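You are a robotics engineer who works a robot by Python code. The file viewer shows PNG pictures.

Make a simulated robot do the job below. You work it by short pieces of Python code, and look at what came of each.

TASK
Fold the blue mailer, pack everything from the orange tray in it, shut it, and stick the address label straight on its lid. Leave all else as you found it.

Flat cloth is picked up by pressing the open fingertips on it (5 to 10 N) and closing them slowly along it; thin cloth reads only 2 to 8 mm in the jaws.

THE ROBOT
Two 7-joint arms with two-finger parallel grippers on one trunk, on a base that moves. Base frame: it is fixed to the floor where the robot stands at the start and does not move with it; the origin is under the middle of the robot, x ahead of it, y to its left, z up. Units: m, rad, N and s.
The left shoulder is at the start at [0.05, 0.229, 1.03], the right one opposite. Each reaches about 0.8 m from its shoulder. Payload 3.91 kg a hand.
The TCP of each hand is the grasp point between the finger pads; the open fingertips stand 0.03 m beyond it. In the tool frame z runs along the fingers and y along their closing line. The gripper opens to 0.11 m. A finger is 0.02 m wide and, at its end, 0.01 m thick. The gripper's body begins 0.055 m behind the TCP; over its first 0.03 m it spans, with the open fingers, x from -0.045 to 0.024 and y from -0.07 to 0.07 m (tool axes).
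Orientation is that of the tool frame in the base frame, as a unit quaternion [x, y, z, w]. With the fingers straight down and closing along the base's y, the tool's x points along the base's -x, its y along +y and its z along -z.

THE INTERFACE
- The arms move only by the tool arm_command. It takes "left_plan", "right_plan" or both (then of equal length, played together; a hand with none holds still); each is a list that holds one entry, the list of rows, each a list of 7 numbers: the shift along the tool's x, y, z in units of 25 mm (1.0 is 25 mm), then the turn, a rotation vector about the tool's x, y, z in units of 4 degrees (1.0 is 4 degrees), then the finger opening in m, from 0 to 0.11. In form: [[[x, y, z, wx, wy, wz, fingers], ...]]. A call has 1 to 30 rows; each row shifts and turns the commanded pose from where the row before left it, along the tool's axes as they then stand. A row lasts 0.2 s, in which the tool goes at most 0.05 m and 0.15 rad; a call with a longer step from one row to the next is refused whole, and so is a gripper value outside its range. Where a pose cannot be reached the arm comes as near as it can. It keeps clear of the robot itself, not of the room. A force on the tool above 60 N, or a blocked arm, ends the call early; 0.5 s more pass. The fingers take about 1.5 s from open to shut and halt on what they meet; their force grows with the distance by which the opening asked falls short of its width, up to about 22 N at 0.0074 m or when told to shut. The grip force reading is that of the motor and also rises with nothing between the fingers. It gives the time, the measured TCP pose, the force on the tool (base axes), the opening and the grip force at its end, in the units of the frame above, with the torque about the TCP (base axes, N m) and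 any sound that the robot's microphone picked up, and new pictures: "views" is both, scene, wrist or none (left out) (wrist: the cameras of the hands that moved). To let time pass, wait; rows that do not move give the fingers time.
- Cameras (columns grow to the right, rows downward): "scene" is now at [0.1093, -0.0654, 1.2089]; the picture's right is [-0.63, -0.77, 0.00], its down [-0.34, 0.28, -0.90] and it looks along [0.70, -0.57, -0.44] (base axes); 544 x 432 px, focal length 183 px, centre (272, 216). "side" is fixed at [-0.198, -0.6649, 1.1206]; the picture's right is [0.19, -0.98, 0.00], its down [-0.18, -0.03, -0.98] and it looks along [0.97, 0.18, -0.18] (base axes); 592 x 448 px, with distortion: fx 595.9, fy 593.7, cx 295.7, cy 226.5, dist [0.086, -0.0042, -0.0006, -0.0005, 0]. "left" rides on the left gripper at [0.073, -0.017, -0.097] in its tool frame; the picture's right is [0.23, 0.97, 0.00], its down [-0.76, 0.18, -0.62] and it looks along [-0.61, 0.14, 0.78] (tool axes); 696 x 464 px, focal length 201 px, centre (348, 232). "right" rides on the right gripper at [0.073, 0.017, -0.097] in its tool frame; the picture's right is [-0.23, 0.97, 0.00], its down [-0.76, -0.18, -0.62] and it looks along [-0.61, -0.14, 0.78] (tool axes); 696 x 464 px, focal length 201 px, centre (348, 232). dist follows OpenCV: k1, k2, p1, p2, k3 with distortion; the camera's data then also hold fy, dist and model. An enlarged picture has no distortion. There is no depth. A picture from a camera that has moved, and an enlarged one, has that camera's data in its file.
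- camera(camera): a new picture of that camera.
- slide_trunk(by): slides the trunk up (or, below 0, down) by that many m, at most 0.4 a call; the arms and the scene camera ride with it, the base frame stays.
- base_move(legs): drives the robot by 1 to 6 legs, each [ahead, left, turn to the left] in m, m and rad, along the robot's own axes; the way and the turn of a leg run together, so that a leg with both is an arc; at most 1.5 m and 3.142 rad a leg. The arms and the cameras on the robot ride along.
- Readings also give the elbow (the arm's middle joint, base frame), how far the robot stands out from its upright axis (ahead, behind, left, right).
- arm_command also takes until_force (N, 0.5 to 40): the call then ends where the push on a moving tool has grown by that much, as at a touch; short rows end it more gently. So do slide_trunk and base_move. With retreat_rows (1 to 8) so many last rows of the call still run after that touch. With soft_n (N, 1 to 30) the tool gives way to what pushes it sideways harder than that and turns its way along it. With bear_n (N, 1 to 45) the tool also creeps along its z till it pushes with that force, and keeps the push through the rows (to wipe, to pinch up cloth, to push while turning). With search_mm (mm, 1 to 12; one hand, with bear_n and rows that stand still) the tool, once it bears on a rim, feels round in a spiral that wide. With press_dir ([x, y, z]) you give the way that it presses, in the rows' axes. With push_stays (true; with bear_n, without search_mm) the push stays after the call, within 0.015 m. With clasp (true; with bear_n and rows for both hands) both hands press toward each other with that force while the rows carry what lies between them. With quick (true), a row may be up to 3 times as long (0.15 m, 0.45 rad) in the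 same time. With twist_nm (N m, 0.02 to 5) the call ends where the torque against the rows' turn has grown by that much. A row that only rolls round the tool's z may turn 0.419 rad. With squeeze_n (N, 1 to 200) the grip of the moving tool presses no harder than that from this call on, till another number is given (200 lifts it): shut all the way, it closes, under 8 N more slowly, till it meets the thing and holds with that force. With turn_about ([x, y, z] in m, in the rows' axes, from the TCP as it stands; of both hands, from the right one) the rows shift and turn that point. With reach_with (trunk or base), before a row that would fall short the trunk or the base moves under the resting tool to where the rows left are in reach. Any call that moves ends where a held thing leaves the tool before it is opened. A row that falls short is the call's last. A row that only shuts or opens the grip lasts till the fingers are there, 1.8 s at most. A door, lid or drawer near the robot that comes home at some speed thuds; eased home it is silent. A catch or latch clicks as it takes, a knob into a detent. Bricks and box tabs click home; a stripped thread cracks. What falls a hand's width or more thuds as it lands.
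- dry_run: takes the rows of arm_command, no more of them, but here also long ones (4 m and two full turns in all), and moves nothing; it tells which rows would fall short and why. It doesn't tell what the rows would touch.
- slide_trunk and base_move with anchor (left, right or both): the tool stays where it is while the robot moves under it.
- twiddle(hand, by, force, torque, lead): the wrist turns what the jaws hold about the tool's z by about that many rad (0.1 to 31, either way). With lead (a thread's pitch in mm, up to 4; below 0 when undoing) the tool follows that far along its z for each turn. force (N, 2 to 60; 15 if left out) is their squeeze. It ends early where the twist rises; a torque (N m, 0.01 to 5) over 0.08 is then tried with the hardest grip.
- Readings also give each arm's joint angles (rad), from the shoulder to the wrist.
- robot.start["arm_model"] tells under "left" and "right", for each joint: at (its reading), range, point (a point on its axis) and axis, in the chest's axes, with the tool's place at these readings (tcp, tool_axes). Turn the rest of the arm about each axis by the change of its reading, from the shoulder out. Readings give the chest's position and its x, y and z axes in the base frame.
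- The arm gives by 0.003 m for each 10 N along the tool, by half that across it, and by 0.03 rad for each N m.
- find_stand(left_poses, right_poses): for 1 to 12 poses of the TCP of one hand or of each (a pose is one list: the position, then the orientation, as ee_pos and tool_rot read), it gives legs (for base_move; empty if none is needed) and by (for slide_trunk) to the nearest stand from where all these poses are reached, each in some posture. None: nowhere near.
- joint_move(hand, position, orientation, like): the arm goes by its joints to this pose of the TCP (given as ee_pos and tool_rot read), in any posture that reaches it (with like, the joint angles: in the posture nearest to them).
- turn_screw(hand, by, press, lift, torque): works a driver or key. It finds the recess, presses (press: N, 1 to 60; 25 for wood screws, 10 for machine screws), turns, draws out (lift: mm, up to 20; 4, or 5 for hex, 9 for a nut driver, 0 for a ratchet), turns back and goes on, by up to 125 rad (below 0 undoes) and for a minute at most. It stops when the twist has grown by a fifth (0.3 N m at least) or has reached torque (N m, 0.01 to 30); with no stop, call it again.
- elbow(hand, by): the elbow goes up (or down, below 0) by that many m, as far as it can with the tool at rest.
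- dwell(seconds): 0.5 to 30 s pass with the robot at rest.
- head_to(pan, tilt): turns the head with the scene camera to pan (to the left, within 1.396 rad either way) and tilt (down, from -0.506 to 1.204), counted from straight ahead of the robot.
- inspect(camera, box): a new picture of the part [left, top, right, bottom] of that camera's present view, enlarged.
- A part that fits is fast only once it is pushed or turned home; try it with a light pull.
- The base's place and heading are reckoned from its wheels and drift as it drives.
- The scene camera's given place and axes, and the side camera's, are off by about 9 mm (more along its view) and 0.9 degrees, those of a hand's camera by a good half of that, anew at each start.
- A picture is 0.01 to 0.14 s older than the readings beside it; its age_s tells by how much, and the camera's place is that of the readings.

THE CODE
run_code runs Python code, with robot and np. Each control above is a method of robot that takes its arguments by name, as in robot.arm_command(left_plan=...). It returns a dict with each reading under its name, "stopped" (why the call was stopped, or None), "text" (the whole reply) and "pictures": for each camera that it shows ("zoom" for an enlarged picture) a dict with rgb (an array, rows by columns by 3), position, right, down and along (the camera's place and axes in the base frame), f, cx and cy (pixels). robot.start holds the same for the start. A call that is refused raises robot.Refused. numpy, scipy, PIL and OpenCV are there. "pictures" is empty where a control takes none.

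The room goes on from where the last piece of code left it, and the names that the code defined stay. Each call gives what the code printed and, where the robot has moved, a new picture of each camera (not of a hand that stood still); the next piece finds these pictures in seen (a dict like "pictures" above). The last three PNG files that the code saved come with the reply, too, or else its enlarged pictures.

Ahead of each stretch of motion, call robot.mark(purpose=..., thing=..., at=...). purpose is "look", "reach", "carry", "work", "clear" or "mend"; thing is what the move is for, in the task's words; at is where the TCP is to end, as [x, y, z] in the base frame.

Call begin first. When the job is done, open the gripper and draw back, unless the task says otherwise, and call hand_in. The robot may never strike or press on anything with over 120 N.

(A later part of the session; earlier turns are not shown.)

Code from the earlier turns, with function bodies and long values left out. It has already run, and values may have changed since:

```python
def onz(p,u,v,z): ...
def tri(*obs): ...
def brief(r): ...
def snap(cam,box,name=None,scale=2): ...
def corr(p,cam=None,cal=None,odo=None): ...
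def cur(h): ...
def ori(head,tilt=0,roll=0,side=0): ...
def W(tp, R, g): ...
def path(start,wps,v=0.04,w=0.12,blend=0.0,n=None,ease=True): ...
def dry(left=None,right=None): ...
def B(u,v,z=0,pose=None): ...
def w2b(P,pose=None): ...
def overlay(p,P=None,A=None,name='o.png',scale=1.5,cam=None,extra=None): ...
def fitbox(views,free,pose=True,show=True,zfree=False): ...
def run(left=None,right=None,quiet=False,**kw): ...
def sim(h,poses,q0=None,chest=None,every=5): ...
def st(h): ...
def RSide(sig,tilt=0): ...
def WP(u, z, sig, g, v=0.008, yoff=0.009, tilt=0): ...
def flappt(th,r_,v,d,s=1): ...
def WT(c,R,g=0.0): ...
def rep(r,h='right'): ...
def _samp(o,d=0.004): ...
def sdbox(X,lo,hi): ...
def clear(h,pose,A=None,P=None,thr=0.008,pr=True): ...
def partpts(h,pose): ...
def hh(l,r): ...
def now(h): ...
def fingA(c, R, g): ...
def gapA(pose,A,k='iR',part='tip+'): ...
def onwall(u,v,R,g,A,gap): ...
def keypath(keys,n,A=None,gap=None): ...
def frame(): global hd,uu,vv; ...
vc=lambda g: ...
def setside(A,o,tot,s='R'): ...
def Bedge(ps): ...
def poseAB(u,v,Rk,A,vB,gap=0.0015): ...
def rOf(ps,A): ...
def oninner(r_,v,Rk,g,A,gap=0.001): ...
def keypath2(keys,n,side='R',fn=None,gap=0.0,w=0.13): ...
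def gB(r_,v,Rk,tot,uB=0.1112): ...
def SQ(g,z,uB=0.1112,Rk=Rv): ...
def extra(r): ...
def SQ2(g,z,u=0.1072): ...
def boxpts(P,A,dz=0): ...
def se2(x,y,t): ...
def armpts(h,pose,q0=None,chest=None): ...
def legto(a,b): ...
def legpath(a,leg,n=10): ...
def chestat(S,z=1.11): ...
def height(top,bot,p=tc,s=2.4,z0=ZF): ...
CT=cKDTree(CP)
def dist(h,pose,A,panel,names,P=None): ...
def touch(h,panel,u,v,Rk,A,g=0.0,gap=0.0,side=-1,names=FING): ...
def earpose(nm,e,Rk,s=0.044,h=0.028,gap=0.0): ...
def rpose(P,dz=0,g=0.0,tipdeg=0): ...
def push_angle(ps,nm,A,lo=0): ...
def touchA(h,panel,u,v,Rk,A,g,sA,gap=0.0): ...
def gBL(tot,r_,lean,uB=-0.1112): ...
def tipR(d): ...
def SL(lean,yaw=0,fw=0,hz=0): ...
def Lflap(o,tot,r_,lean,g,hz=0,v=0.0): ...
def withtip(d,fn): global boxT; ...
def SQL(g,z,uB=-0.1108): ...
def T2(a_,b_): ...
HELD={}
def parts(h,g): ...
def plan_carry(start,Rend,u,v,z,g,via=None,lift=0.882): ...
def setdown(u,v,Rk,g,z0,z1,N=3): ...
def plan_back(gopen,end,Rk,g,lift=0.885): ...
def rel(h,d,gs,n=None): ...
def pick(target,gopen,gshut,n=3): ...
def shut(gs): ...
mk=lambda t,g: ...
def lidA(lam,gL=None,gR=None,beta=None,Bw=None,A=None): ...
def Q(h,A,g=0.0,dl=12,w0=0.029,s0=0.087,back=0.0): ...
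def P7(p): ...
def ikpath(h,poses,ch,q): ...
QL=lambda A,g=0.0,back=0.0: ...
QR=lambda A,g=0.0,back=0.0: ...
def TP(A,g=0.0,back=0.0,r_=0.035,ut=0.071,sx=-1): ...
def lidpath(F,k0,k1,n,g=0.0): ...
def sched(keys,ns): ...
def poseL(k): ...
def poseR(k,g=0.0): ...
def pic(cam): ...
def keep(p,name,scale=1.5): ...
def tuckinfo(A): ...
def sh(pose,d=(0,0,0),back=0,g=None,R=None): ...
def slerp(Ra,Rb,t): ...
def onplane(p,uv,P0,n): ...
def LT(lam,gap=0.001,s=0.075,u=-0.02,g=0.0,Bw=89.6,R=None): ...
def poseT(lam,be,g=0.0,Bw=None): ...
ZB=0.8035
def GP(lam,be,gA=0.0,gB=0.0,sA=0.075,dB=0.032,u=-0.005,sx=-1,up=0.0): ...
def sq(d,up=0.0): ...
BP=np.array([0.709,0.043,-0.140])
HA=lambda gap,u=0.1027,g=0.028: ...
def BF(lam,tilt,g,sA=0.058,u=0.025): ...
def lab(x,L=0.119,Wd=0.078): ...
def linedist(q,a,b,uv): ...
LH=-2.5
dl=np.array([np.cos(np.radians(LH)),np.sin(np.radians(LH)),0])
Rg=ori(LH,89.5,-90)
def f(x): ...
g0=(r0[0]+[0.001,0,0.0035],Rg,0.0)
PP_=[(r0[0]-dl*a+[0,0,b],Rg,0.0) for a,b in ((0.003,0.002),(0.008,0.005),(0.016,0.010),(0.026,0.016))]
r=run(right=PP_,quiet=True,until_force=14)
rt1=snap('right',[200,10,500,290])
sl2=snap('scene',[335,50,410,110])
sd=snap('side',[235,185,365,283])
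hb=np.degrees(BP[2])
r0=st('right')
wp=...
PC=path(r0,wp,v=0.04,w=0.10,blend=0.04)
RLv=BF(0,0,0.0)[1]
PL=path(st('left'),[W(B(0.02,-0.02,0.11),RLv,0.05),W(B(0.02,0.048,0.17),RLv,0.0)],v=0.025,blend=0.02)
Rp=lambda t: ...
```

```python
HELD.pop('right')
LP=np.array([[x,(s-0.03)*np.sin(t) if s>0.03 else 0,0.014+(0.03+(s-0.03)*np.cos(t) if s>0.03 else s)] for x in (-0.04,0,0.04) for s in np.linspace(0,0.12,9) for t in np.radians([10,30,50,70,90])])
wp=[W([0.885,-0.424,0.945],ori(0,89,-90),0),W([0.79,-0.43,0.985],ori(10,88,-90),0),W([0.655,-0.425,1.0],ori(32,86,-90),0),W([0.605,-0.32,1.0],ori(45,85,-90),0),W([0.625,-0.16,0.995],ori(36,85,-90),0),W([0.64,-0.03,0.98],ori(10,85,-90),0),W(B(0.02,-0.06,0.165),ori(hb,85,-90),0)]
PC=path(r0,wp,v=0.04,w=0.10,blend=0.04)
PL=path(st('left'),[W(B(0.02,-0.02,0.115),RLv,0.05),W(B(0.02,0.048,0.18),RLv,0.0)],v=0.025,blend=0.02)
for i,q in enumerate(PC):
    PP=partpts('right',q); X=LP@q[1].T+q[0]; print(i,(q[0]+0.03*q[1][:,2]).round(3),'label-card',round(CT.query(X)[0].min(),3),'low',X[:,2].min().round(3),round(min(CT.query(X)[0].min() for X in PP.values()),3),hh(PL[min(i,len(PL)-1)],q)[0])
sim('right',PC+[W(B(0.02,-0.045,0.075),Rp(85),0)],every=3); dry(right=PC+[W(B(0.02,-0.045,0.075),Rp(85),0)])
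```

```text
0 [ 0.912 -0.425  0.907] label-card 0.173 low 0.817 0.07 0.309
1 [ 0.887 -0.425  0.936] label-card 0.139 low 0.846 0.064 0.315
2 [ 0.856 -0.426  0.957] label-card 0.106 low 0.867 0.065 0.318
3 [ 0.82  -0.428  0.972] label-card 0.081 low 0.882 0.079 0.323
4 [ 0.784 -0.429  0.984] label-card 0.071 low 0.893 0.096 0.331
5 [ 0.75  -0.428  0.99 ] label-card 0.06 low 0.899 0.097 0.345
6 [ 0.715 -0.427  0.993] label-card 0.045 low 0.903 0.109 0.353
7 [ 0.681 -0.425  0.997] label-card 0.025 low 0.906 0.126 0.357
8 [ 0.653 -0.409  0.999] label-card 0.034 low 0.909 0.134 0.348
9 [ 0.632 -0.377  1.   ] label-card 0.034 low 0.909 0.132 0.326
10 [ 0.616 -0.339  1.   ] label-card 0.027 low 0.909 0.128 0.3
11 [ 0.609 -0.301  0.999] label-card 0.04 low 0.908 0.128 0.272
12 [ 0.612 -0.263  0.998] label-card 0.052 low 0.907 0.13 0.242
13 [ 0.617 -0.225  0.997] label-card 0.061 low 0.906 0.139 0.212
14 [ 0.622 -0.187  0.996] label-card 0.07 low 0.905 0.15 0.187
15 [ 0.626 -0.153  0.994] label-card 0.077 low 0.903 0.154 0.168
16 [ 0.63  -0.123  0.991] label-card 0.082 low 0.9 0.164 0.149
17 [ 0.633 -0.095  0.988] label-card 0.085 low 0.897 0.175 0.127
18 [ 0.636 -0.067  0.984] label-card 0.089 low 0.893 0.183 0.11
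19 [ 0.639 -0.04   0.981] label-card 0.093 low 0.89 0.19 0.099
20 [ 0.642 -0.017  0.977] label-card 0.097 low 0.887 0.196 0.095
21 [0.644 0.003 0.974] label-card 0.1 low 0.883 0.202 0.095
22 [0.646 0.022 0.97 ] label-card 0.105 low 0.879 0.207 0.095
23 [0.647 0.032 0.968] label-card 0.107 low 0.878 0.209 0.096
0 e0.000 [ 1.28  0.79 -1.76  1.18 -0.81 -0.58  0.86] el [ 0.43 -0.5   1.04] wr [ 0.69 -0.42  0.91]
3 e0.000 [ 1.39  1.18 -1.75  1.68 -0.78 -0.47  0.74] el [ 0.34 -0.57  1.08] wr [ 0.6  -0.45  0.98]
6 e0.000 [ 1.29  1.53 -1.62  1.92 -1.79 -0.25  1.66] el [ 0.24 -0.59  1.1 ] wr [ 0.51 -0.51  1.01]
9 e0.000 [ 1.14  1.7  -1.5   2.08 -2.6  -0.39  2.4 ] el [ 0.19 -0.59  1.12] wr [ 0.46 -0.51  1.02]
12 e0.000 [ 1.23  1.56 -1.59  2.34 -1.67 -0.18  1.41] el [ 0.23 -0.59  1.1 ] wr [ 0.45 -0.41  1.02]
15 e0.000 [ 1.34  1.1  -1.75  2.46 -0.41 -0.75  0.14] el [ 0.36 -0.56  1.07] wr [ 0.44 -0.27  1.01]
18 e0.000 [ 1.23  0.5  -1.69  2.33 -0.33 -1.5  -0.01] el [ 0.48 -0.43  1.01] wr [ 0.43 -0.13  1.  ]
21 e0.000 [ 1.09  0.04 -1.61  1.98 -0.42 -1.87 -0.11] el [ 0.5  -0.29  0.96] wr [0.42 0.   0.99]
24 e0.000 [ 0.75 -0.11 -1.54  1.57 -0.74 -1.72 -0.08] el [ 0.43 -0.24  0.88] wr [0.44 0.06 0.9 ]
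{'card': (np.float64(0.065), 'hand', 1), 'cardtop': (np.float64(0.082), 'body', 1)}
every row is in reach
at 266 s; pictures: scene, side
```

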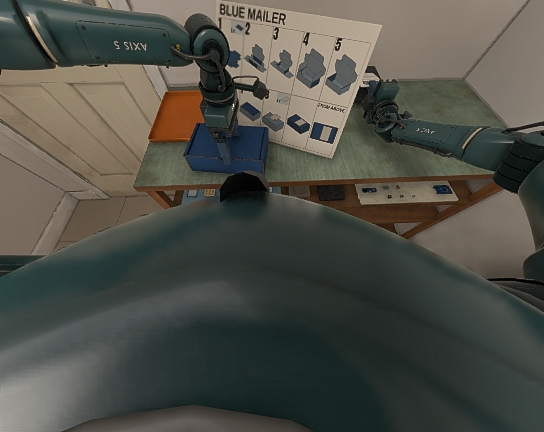

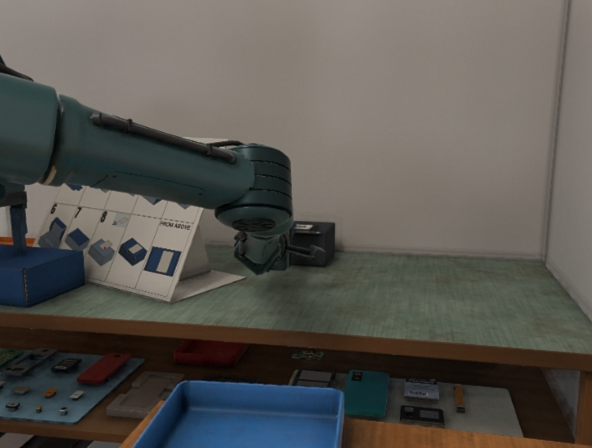

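```python
wp=[W([0.885,-0.424,0.945],ori(0,91,-90),0),W([0.79,-0.435,0.992],ori(8,96,-90),0),W([0.655,-0.44,1.015],ori(30,99,-90),0),W([0.60,-0.325,1.015],ori(45,98,-90),0),W([0.625,-0.16,1.0],ori(36,92,-90),0),W([0.64,-0.03,0.982],ori(10,88,-90),0),W(B(0.02,-0.06,0.165),ori(hb,86,-90),0)]
PC=path(r0,wp,v=0.04,w=0.10,blend=0.04)
dmin=min(CT.query(LP@q[1].T+q[0])[0].min() for q in PC); print(len(PC),dmin)
sim('right',PC,every=3); rr=dry(right=PC)
assert dmin>0.03 and 'every row' in rr['text']
robot.mark(purpose='carry',thing='address label',at=[float(x) for x in PC[-1][0]])
r=run(left=PL,right=PC,quiet=True); rep(r,'left'); rep(r)
sc1=snap('scene',[165,80,305,190]); keep(sc1,'a.png',2); rt1=snap('right',[220,30,580,310]); keep(rt1,'b.png',2); lf1=snap('left',[200,20,620,300]); keep(lf1,'c.png',2)
```

```text
25 0.0344581847627105
0 e0.000 [ 1.28  0.78 -1.76  1.17 -0.83 -0.59  0.88] el [ 0.43 -0.5   1.04] wr [ 0.69 -0.42  0.91]
3 e0.000 [ 1.33  1.15 -1.72  1.65 -0.94 -0.59  0.87] el [ 0.35 -0.56  1.07] wr [ 0.6  -0.45  0.96]
6 e0.000 [ 1.27  1.48 -1.69  1.87 -1.65 -0.52  1.5 ] el [ 0.25 -0.59  1.09] wr [ 0.52 -0.51  0.98]
9 e0.000 [ 1.23  1.67 -1.69  2.   -2.23 -0.64  2.02] el [ 0.19 -0.59  1.11] wr [ 0.46 -0.53  0.98]
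12 e0.000 [ 1.21  1.6  -1.69  2.25 -2.06 -0.5   1.75] el [ 0.22 -0.59  1.1 ] wr [ 0.45 -0.44  0.99]
15 e0.000 [ 1.22  1.23 -1.71  2.41 -0.84 -0.61  0.45] el [ 0.32 -0.57  1.06] wr [ 0.45 -0.31  0.99]
18 e0.000 [ 1.19  0.68 -1.7   2.38 -0.48 -1.3   0.04] el [ 0.45 -0.47  1.01] wr [ 0.43 -0.17  0.99]
21 e0.000 [ 1.07  0.17 -1.62  2.09 -0.47 -1.76 -0.12] el [ 0.49 -0.33  0.96] wr [ 0.42 -0.04  0.99]
24 e0.000 [ 0.88 -0.15 -1.49  1.75 -0.67 -1.87 -0.26] el [ 0.46 -0.23  0.92] wr [0.43 0.06 0.98]
{'card': (np.float64(0.066), 'hand', 1), 'cardtop': (np.float64(0.085), 'body', 1)}
every row is in reach
None F uvz [-0.2 -0.  -0.4] tip [0.0192 0.0477 0.1791] w 0.0 17.2 el [0.5397, 0.2207, 1.19] q [1.847, 0.267, -1.761, 1.054, -1.271, 1.618, -0.894] {}
None F uvz [-0.1 -0.5  0. ] tip [ 0.019  -0.0589  0.1653] w 0.0002 21.1 el [0.4947, -0.2291, 0.9758] q [1.127, -0.159, -1.66, 1.728, -0.386, -1.995, -0.028] {}
at 272 s; pictures: scene, right, left, side, a.png, b.png, c.png
```

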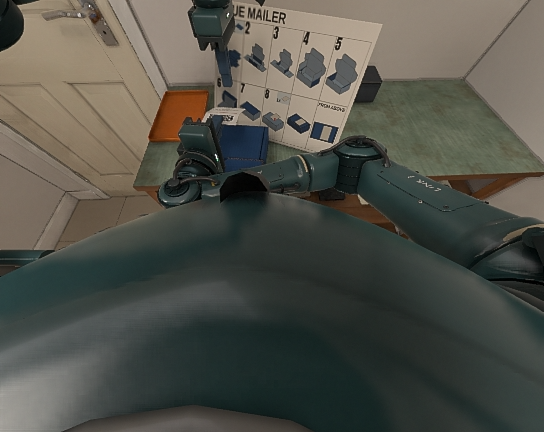

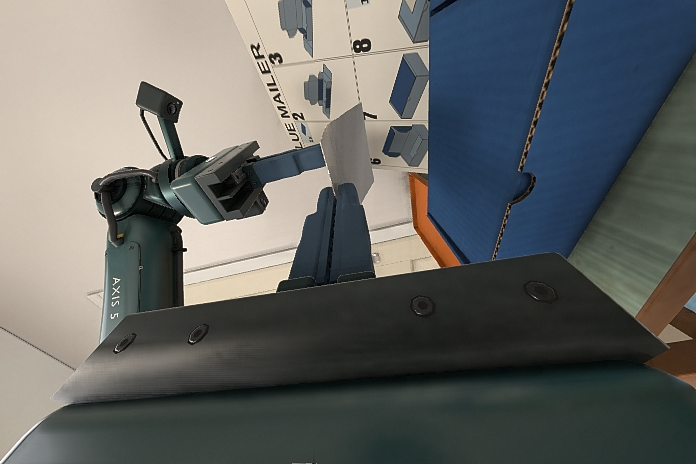

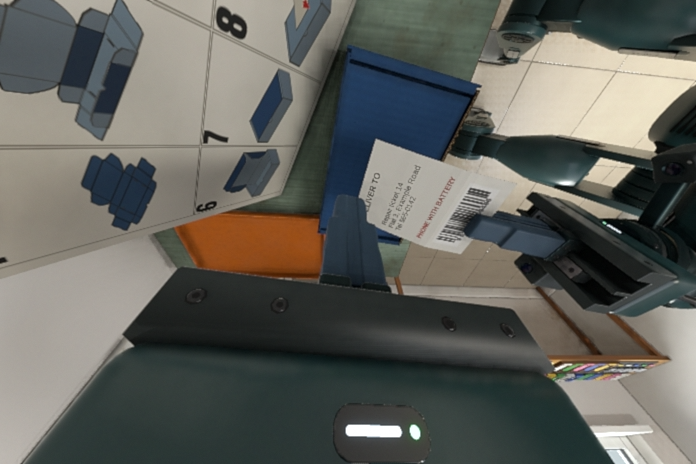

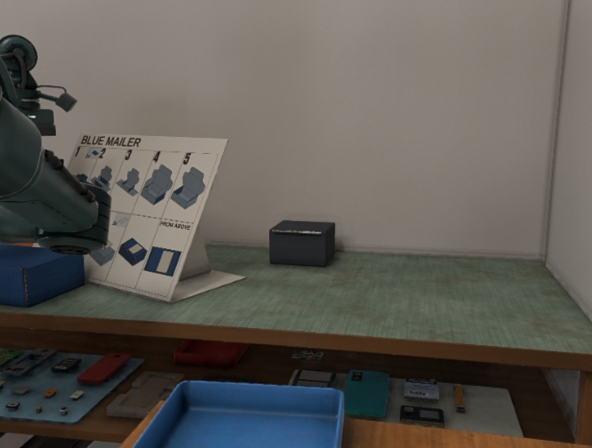

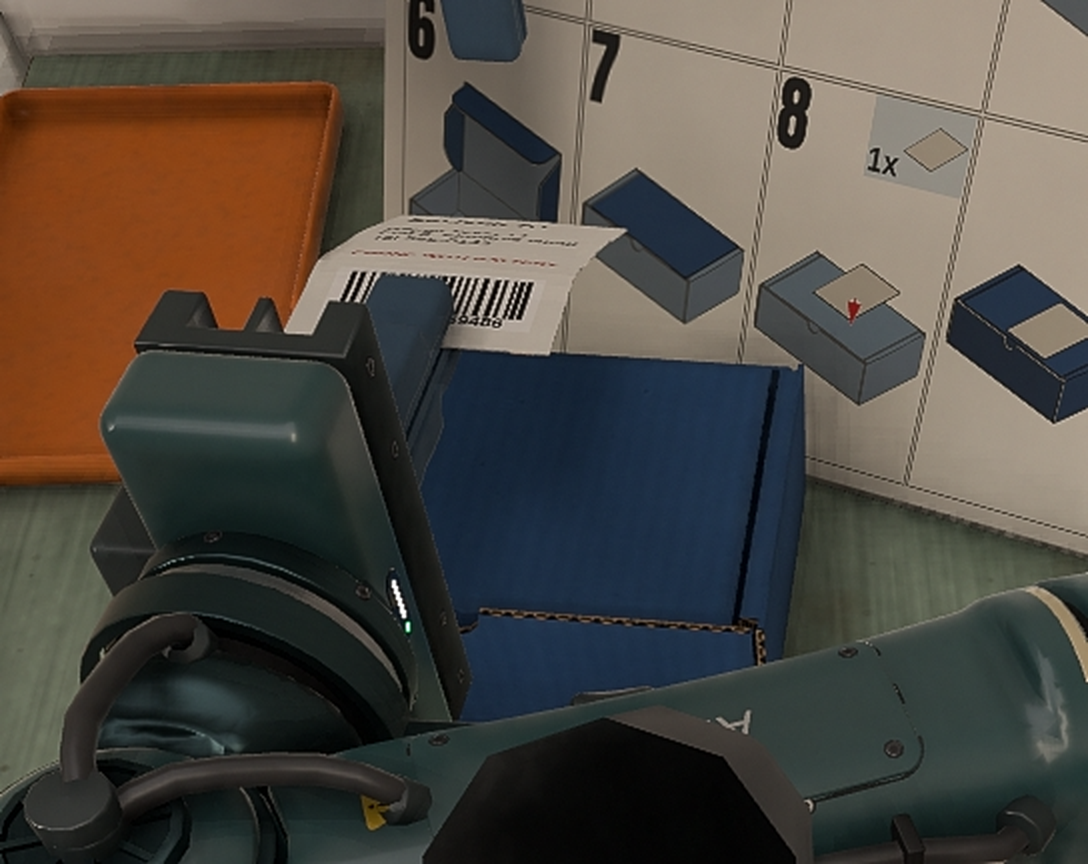

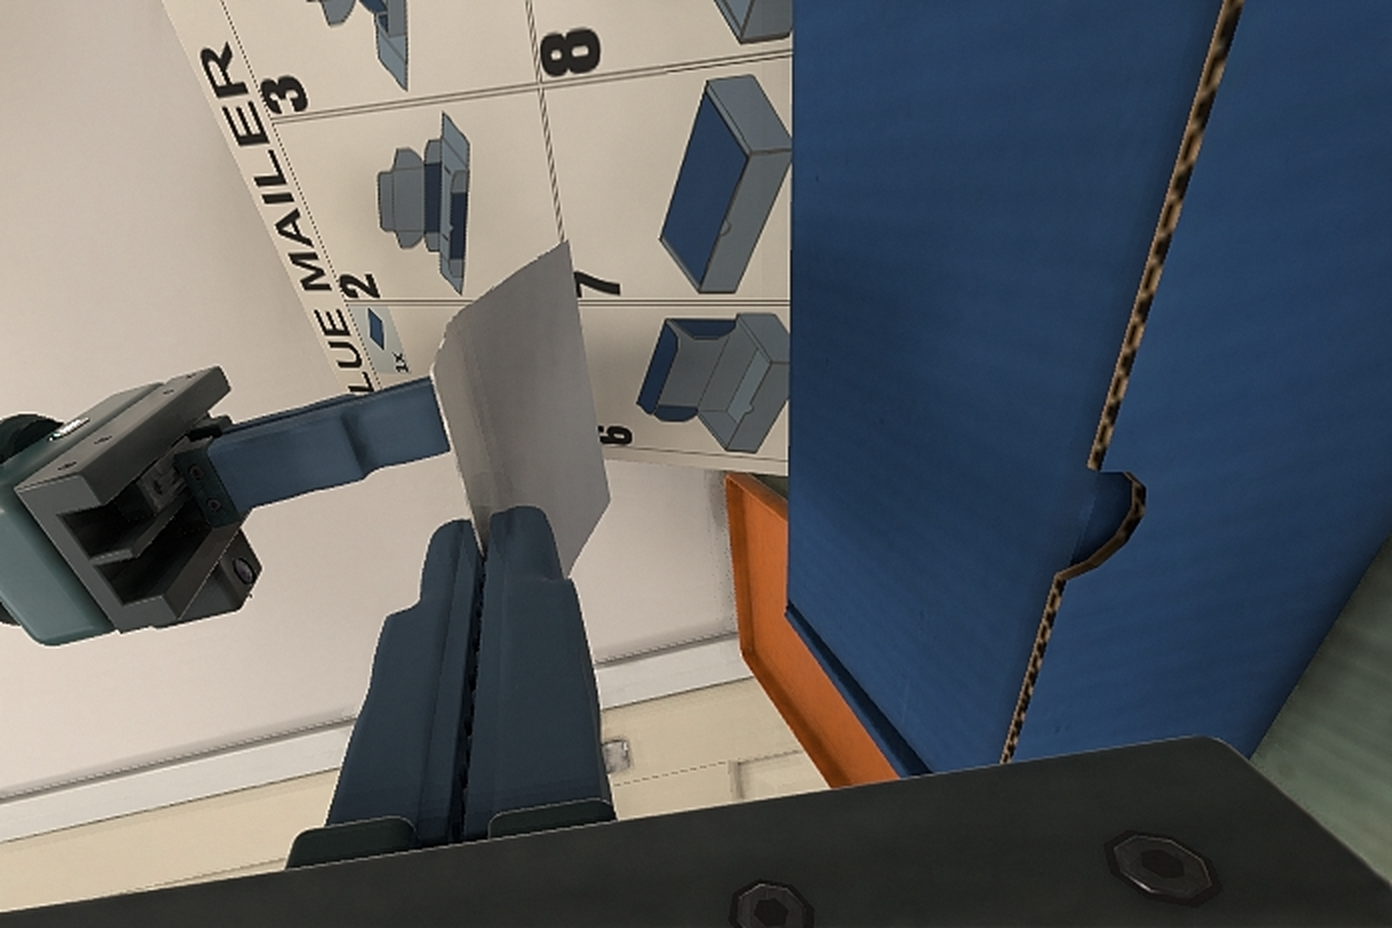

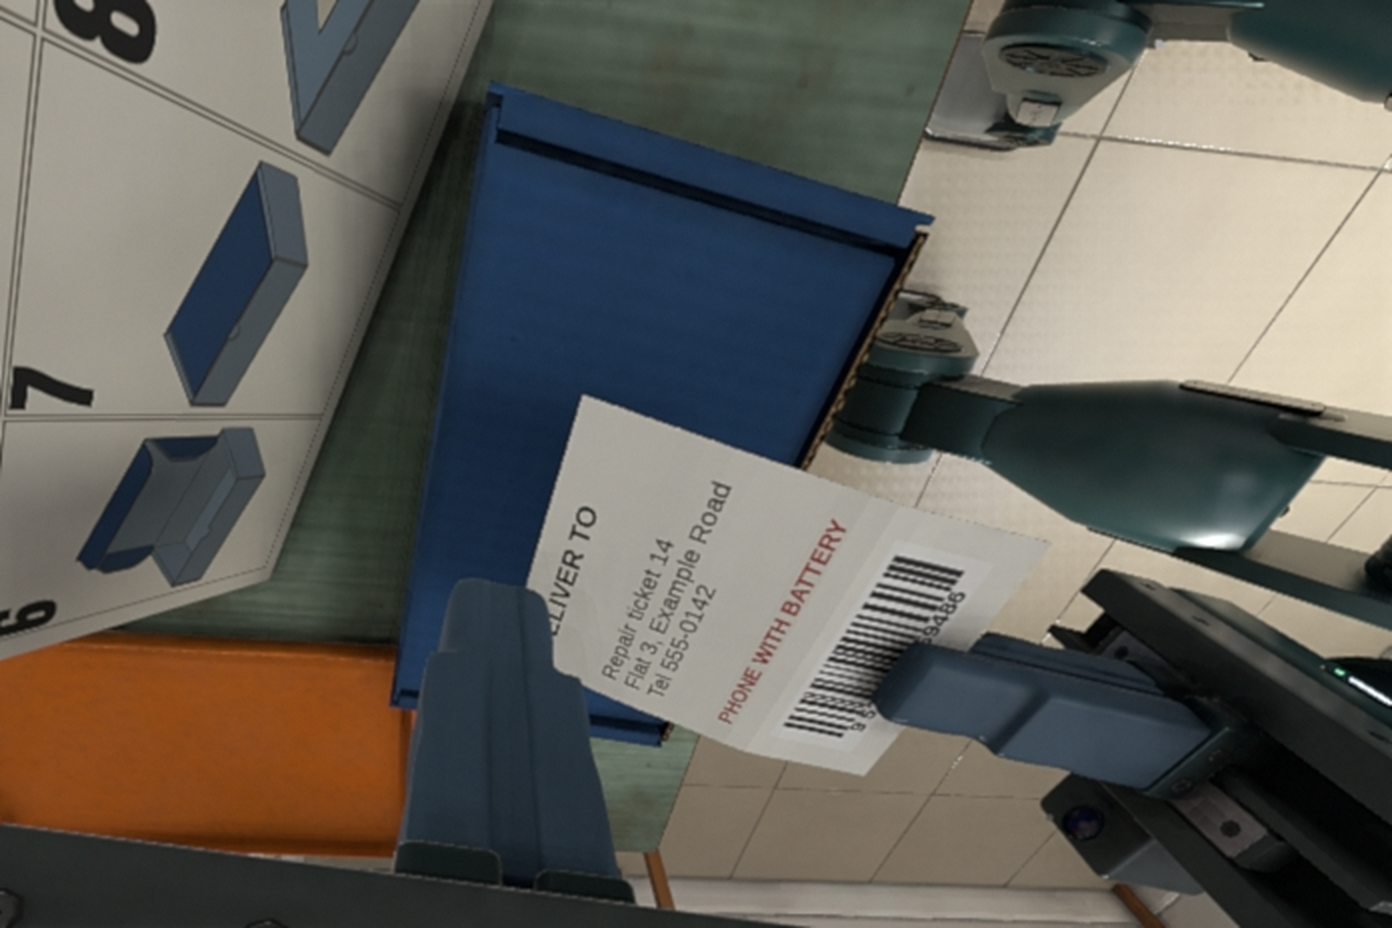

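```python
ql,qr,qs=corr(lf1),corr(rt1),corr(sc1)
h=lambda u,v:(u/2,v/2)
obs=dict(FR=[(qr,*h(433,374)),(ql,*h(1048,543)),(qs,*h(549,353))],BR=[(qr,*h(568,241)),(ql,*h(583,395)),(qs,*h(626,229))],BL=[(qr,*h(610,500)),(qs,*h(403,215))])
p,R=cur('right')
for k,o in obs.items():
    for sub in ([o] if len(o)==2 else [o,o[:2],o[1:]]):
        X,e=tri(*sub); print(k,len(sub),w2b(X),e,'tool',R.T@(X-p))
# front piece lies in the pinch plane
for nm,uv in (('FR',(1048,543)),('FL',(863,774)),('h1R',(900,505)),('h1L',(745,750))):
    X=onplane(lf1,np.array(uv)/2,p,R[:,1]); print(nm,'tool',R.T@(X-p),w2b(X))
vl=(lf1,2,[(('oR',.1715,.068,-.003),(491,83)),(('oR',.1715,-.068,-.003),(933,217)),(('oL',-.1715,.068,-.003),(392,707)),(('oL',-.1715,-.068,-.003),(661,745))])
P,A=fitbox([vl],[],zfree=True)
for nm,uv,z in (('lid RB',(497,141),0.063),('lid RF',(893,262),0.058)): print(nm,w2b(onz(ql,*h(*uv),ZB+z)))
print(BP)
overlay(lf1,name='a.png',scale=2); overlay(rt1,name='b.png',scale=2)
```

```text
FR 3 [ 0.0569 -0.0742  0.1655] [0.0012, 0.0006, 0.0011] tool [0.038  0.0008 0.015 ]
FR 2 [ 0.0573 -0.0756  0.1646] [0.0006, 0.0006] tool [0.0385 0.0018 0.0137]
FR 2 [ 0.0567 -0.0744  0.1663] [0.0005, 0.0005] tool [ 0.0378 -0.      0.0147]
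BR 3 [0.0571 0.0323 0.1327] [0.0012, 0.0005, 0.0015] tool [0.0374 0.0264 0.1235]
BR 2 [0.0577 0.032  0.132 ] [0.0003, 0.0003] tool [0.038  0.0271 0.1232]
BR 2 [0.0568 0.0322 0.1336] [0.0009, 0.0009] tool [0.0371 0.0255 0.1233]
BL 2 [-0.0203  0.0371  0.131 ] [0.0011, 0.0011] tool [-0.04    0.0277  0.1278]
FR tool [0.0384 0.     0.0149] [ 0.0572 -0.0742  0.1663]
FL tool [-0.0372  0.      0.0139] [-0.0183 -0.0747  0.1664]
h1R tool [ 0.0383 -0.      0.0522] [ 0.0574 -0.0371  0.1638]
h1L tool [-0.0373 -0.      0.0516] [-0.0182 -0.0371  0.1638]
pose [ 0.7046  0.0419 -0.1322] -7.6 dz -0.0015 {} res mm [ 0.1  0.3  0.  -0.2 -0.3 -0.4  0.2  0.3]
lid RB [0.1001 0.0606 0.063 ]
lid RF [ 0.0995 -0.0671  0.058 ]
[ 0.709  0.043 -0.14 ]
at 272 s; pictures: a.png, b.png
```

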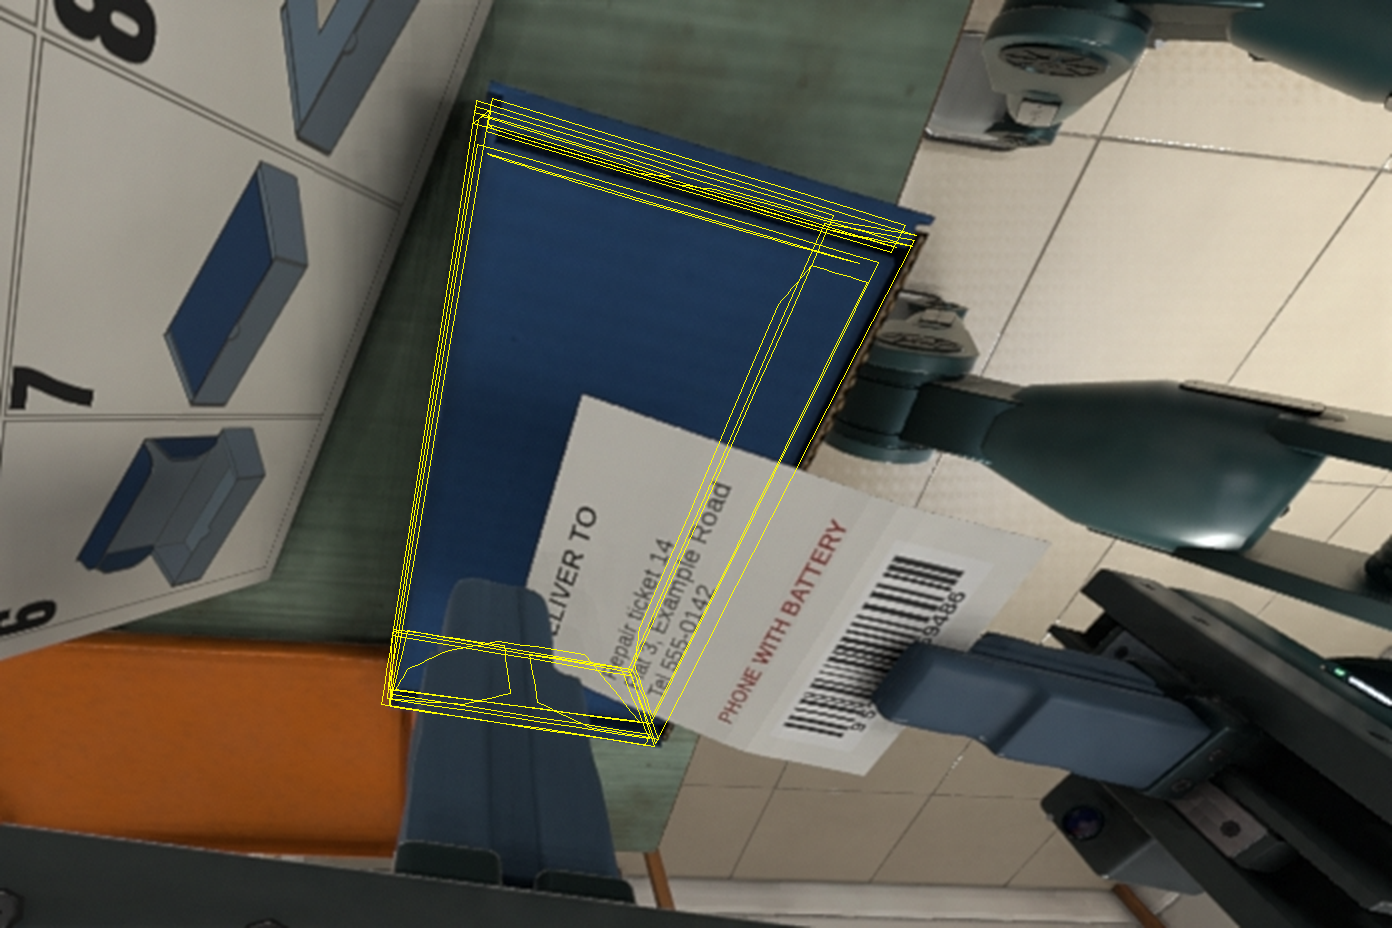

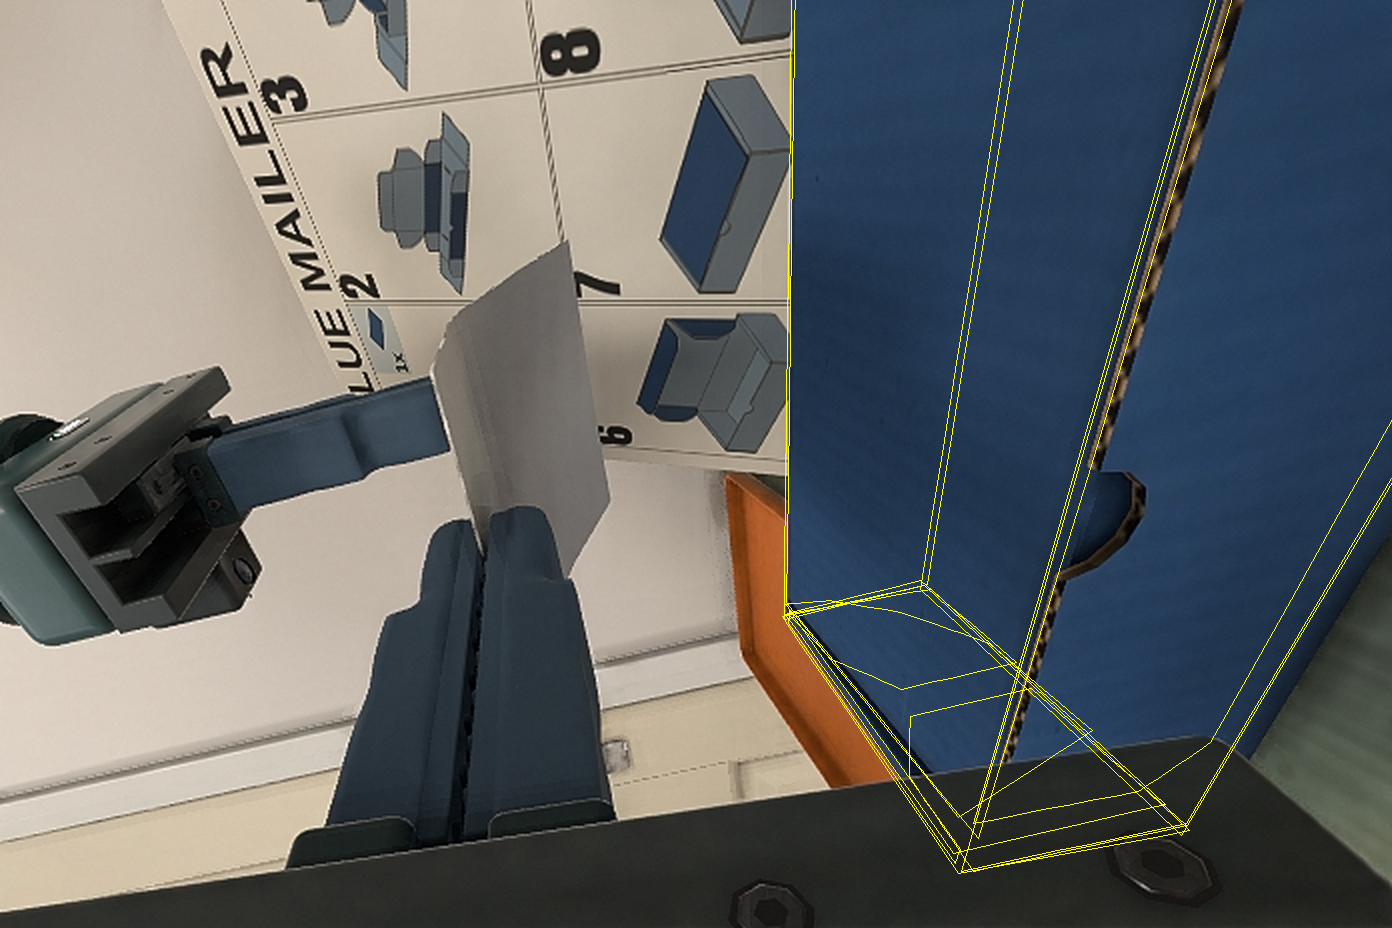

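```python
BP=np.array([0.7065,0.0425,-0.1344]); frame(); ANG=lidA(-2.0,90,90,88,Bw=92); ZB=0.803
hl=np.degrees(BP[2])-0.4; EV=0.057; EZ=0.0628; UL=0.02
def LAY(al,th,up=0.0,g=0.0,dv=0.0,dh=0.0):
    a,t=np.radians(al),np.radians(th)
    v=EV+dv-0.0764*np.cos(a)-0.022*np.cos(t); z=EZ+up+0.0764*np.sin(a)+0.022*np.sin(t)
    return W(B(UL,v,z),ori(hl+dh,90-th,-90),g)
for al,th in ((25,4),(18,8),(10,12),(2,16),(1,18)):
    q=LAY(al,th); print(al,th,w2b(q[0]+0.03*q[1][:,2]),clear('right',q,pr=False),round(min(X[:,2].min() for X in partpts('right',q).values())-0.799,3))
P1=path(st('right'),[LAY(25,4,up=0.006)],v=0.018)
PL=path(st('left'),[W(B(0.02,0.042,0.118),RLv,0.0)],n=len(P1))
print(robot.start['arm_model']['right'] if 0 else [j['range'] for j in robot.start['arm_model']['right']['joints']] if 'joints' in robot.start['arm_model']['right'] else robot.start['arm_model']['right'].keys())
rr=dry(right=P1+[LAY(18,8),LAY(10,12),LAY(2,16)]); sim('right',P1+[LAY(18,8),LAY(10,12),LAY(2,16)],every=2)
assert 'every row' in rr['text']
robot.mark(purpose='carry',thing='address label',at=[float(x) for x in P1[-1][0]])
r=run(left=PL,right=P1,quiet=True); rep(r,'left'); rep(r)
sc1=snap('scene',[185,100,285,180]); keep(sc1,'a.png',2); rt1=snap('right',[260,20,500,260]); keep(rt1,'b.png',2); lf1=snap('left',[250,0,580,270]); keep(lf1,'c.png',2)
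```

```text
25 4 [ 0.02   -0.0342  0.0966] {} 0.054
18 8 [ 0.02   -0.0374  0.0895] {} 0.053
10 12 [ 0.02   -0.0398  0.0806] {} 0.05
2 16 [ 0.02   -0.0405  0.0715] {'tip+/F': 6.2, 'mid+/F': 3.6, 'tip+/L': 2.0} 0.048
1 18 [ 0.02   -0.0403  0.0709] {'tip+/F': 6.6, 'mid+/F': 4.0, 'tip+/L': 1.7} 0.05
dict_keys(['at', 'range', 'point', 'axis', 'slides', 'tcp', 'tool_axes'])
every row is in reach
0 e0.000 [ 0.89 -0.14 -1.51  1.73 -0.66 -1.87 -0.23] el [ 0.46 -0.23  0.92] wr [0.43 0.06 0.98]
2 e0.000 [ 0.81 -0.12 -1.49  1.66 -0.73 -1.77 -0.19] el [ 0.44 -0.24  0.9 ] wr [0.44 0.06 0.94]
4 e0.000 [ 0.76 -0.11 -1.49  1.6  -0.76 -1.71 -0.15] el [ 0.44 -0.24  0.89] wr [0.45 0.06 0.92]
6 e0.000 [ 0.7  -0.12 -1.42  1.62 -0.69 -1.7  -0.21] el [ 0.42 -0.24  0.88] wr [0.45 0.06 0.93]
7 e0.000 [ 0.67 -0.13 -1.38  1.62 -0.65 -1.69 -0.24] el [ 0.42 -0.23  0.87] wr [0.45 0.06 0.94]
{}
None F uvz [-0.3  0.3 -0.6] tip [0.019  0.0419 0.1175] w 0.0 17.1 el [0.542, 0.2362, 1.1607] q [1.758, 0.307, -1.798, 1.162, -1.326, 1.501, -0.836] {}
None F uvz [-0.8 -0.1  0. ] tip [ 0.0179 -0.0331  0.1017] w 0.0002 22.1 el [0.4681, -0.241, 0.9304] q [0.944, -0.117, -1.651, 1.58, -0.557, -1.815, 0.009] {}
at 273 s; pictures: scene, right, left, side, a.png, b.png, c.png
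```

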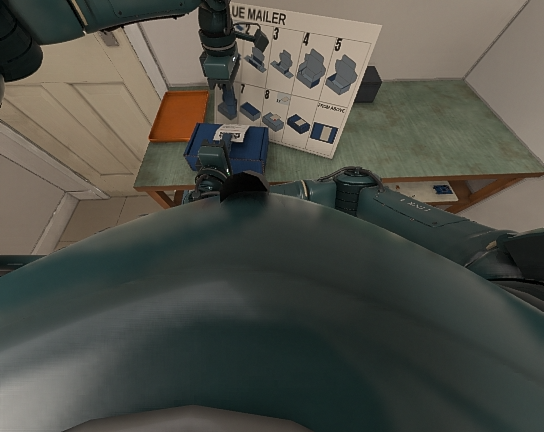

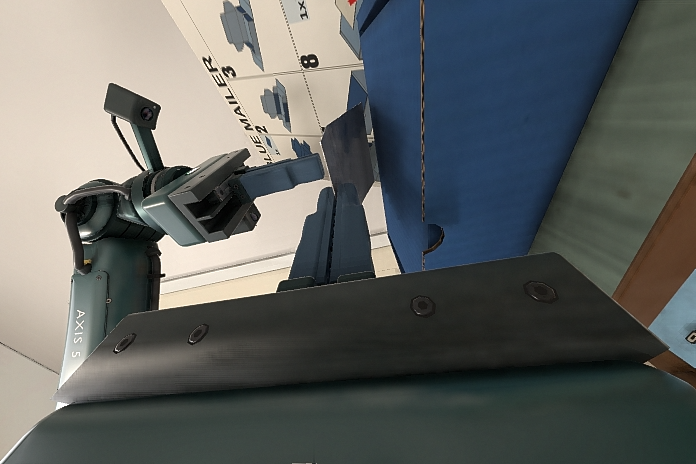

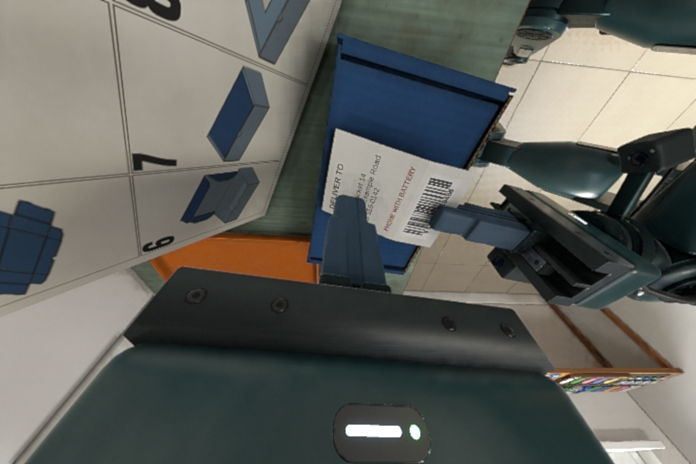

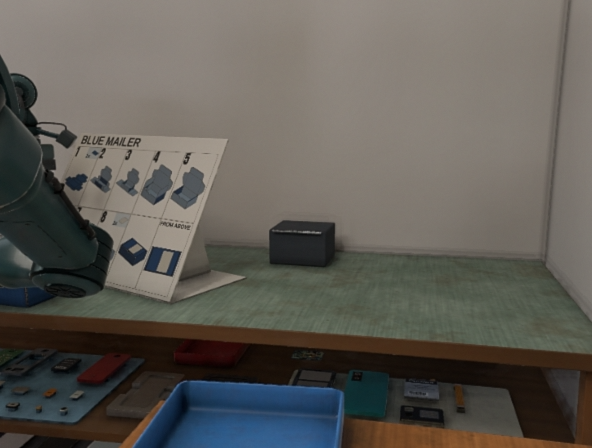

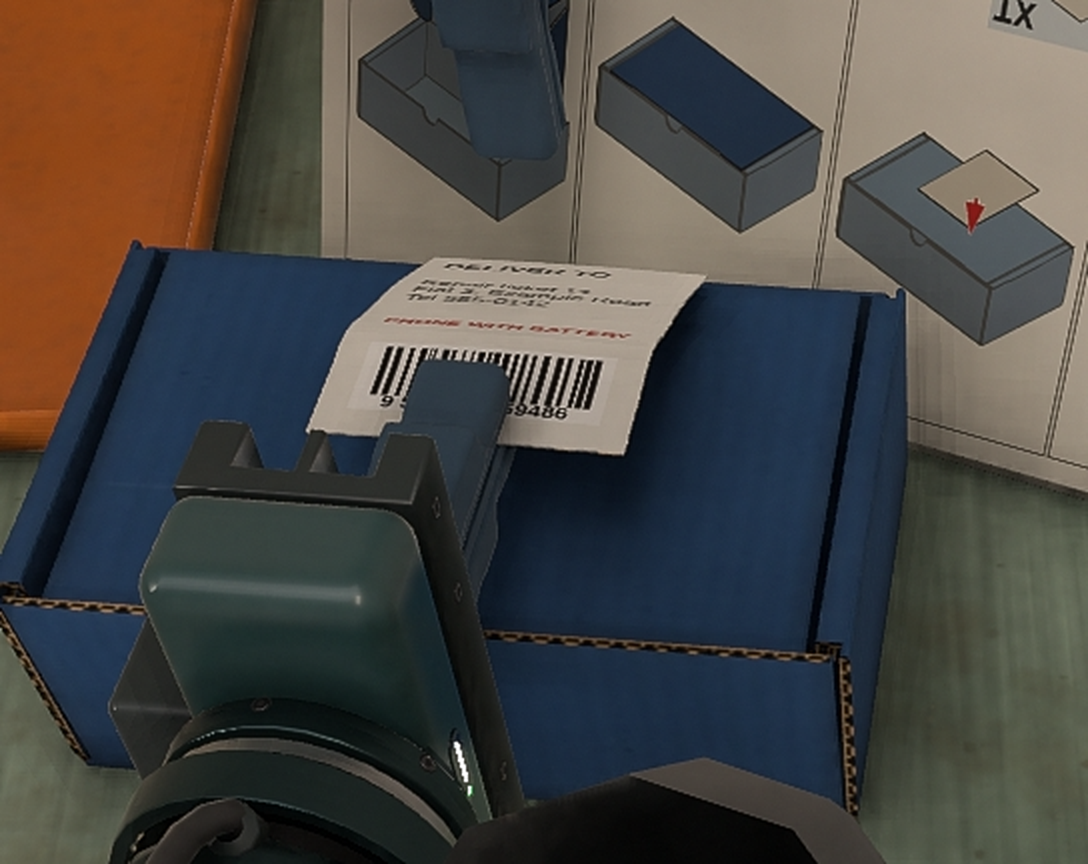

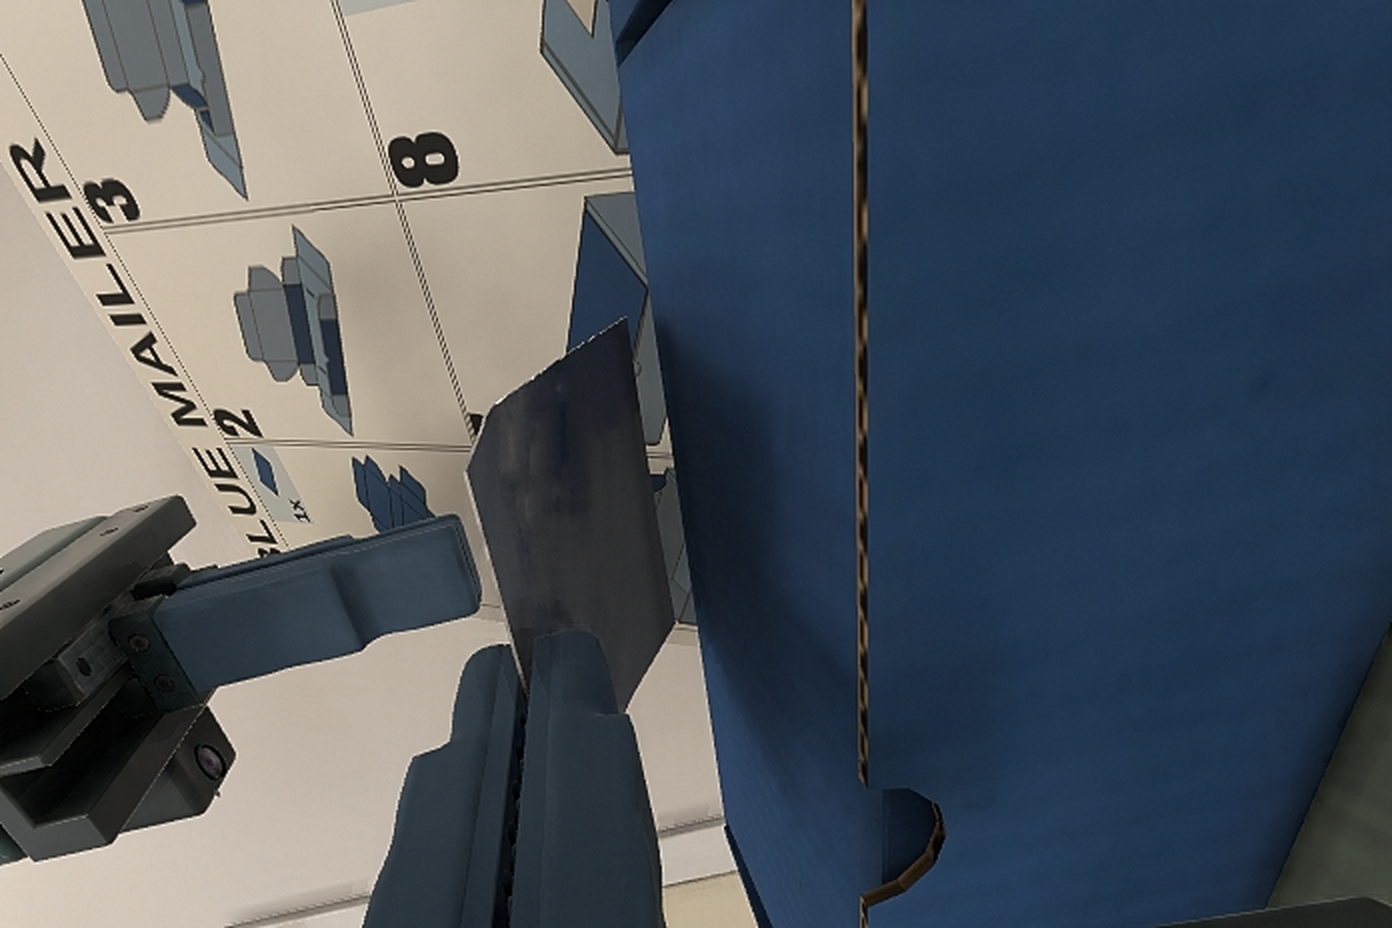

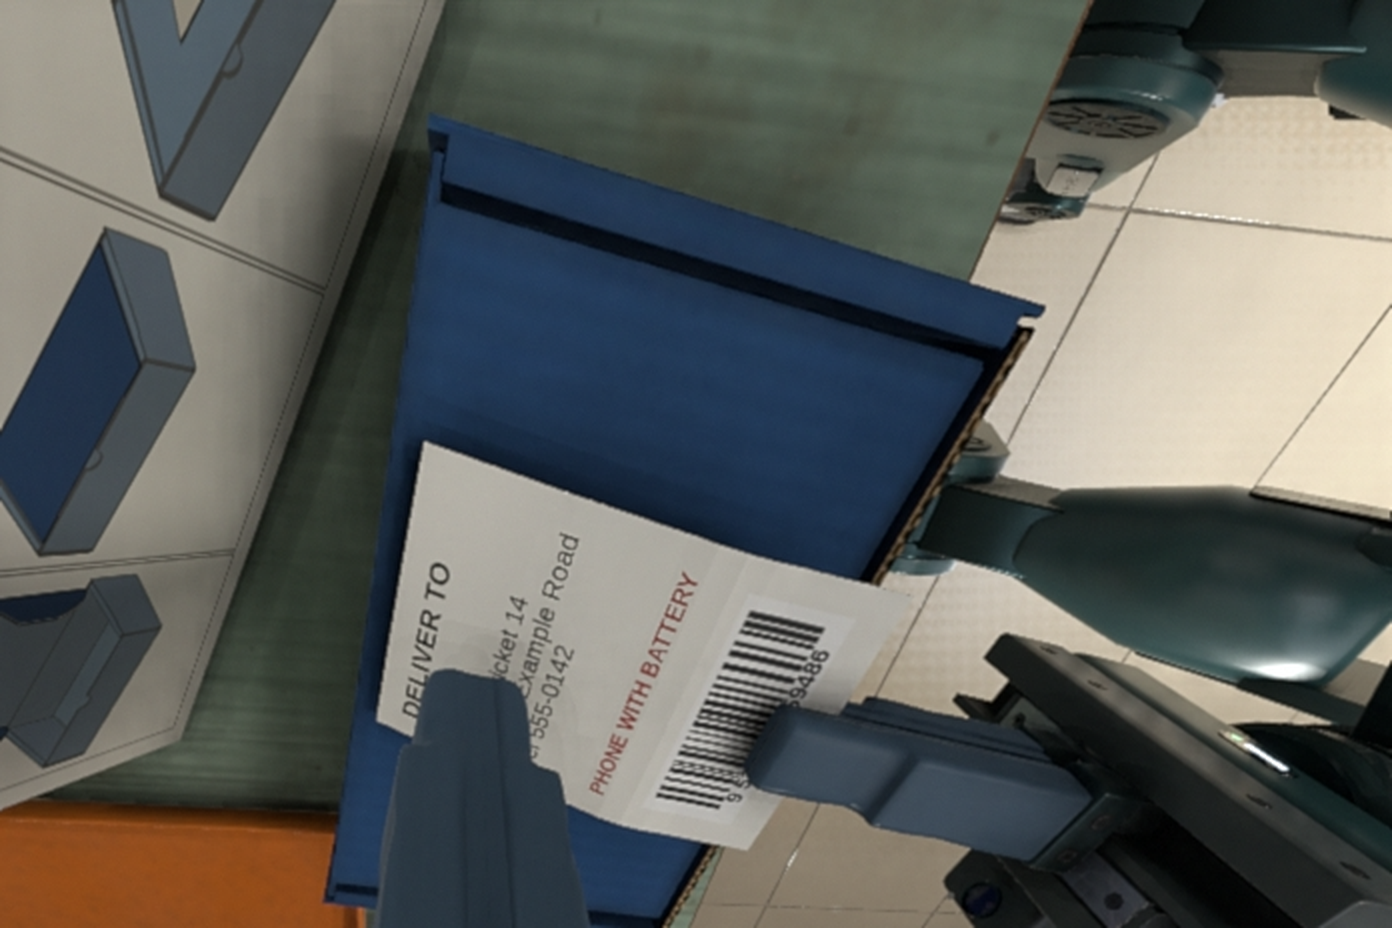

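```python
ql,qr,qs=corr(lf1),corr(rt1),corr(sc1)
Xr,e=tri((qr,*h(627,317)),(ql,*h(424,441))); Xl,e2=tri((qr,*h(676,621)),(ql,*h(377,722))); print(w2b(Xr),e,w2b(Xl),e2)
zl=w2b(Xr)[2]
a=w2b(onz(ql,*h(424,441),ZB+zl)); b=w2b(onz(ql,*h(377,722),ZB+zl)); print('far edge',a,b,np.degrees(np.arctan2(a[1]-b[1],a[0]-b[0])))
bk=[w2b(onz(ql,*h(*uv),ZB+0.062)) for uv in ((424,210),(395,412),(361,680),(336,850))]; print('lid back',bk,np.degrees(np.arctan2(bk[0][1]-bk[3][1],bk[0][0]-bk[3][0])))
a=w2b(onz(ql,*h(441,202),ZB+0.0628)); b=w2b(onz(ql,*h(983,362),ZB+0.0583)); print('lid right',a,b,np.degrees(np.arctan2(b[0]-a[0],a[1]-b[1])))
p,R=cur('right'); c=w2b(onplane(lf1,np.array([910,595])/2,p,R[:,1])); d=w2b(onplane(lf1,np.array([748,849])/2,p,R[:,1])); print('label front',c,d,np.degrees(np.arctan2(c[1]-d[1],c[0]-d[0])),'right edge',np.degrees(np.arctan2(c[0]-w2b(Xr)[0],w2b(Xr)[1]-c[1])))
vl=(lf1,2,[(('oR',.1715,.068,-.003),(429,117)),(('oR',.1715,-.068,-.003),(1044,308)),(('oL',-.1715,.068,-.003),(326,903))]); fitbox([vl],[],zfree=True)
a=w2b(onz(qs,*h(706,276),ZB+zl)); b=w2b(onz(qs,*h(432,257),ZB+zl)); print('scene far edge',a,b,np.degrees(np.arctan2(a[1]-b[1],a[0]-b[0])))
a=w2b(onz(qs,*h(858,294),ZB+0.0628)); b=w2b(onz(qs,*h(168,251),ZB+0.0628)); print('scene lid back',a,b,np.degrees(np.arctan2(a[1]-b[1],a[0]-b[0])))
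print('hand heading',np.degrees(np.arctan2(R[1,2],R[0,2])),hl,'roll',np.degrees(R[2,0]))
```

```text
[0.0571 0.0593 0.0678] [0.0003, 0.0003] [-0.0195  0.0596  0.0677] [0.0006, 0.0006]
far edge [0.0574 0.0593 0.0678] [-0.0202  0.0594  0.0678] -0.07373281636208529
lid back [array([0.097 , 0.0666, 0.062 ]), array([0.0608, 0.0668, 0.062 ]), array([-0.0104,  0.0659,  0.062 ]), array([-0.0804,  0.0662,  0.062 ])] 0.13759338690263034
lid right [0.0989 0.0636 0.0628] [ 0.0987 -0.0637  0.0583] -0.09896007116953968
label front [ 0.0572 -0.0467  0.1027] [-0.0187 -0.0476  0.1026] 0.7428757042806692 right edge 0.06162584818551362
pose [ 0.7062  0.0424 -0.1324] -7.6 dz -0.0 {} res mm [ 0.2  0.3  0.  -0.3 -0.3  0. ]
scene far edge [0.0553 0.0615 0.0678] [-0.0216  0.0624  0.0678] -0.6533781619308359
scene lid back [0.0969 0.0645 0.0628] [-0.0989  0.0647  0.0628] -0.04596360142533261
hand heading -8.151829817971404 -8.100552766558264 roll 0.1542186478385186
at 273 s; pictures: none, as the robot has not moved
```

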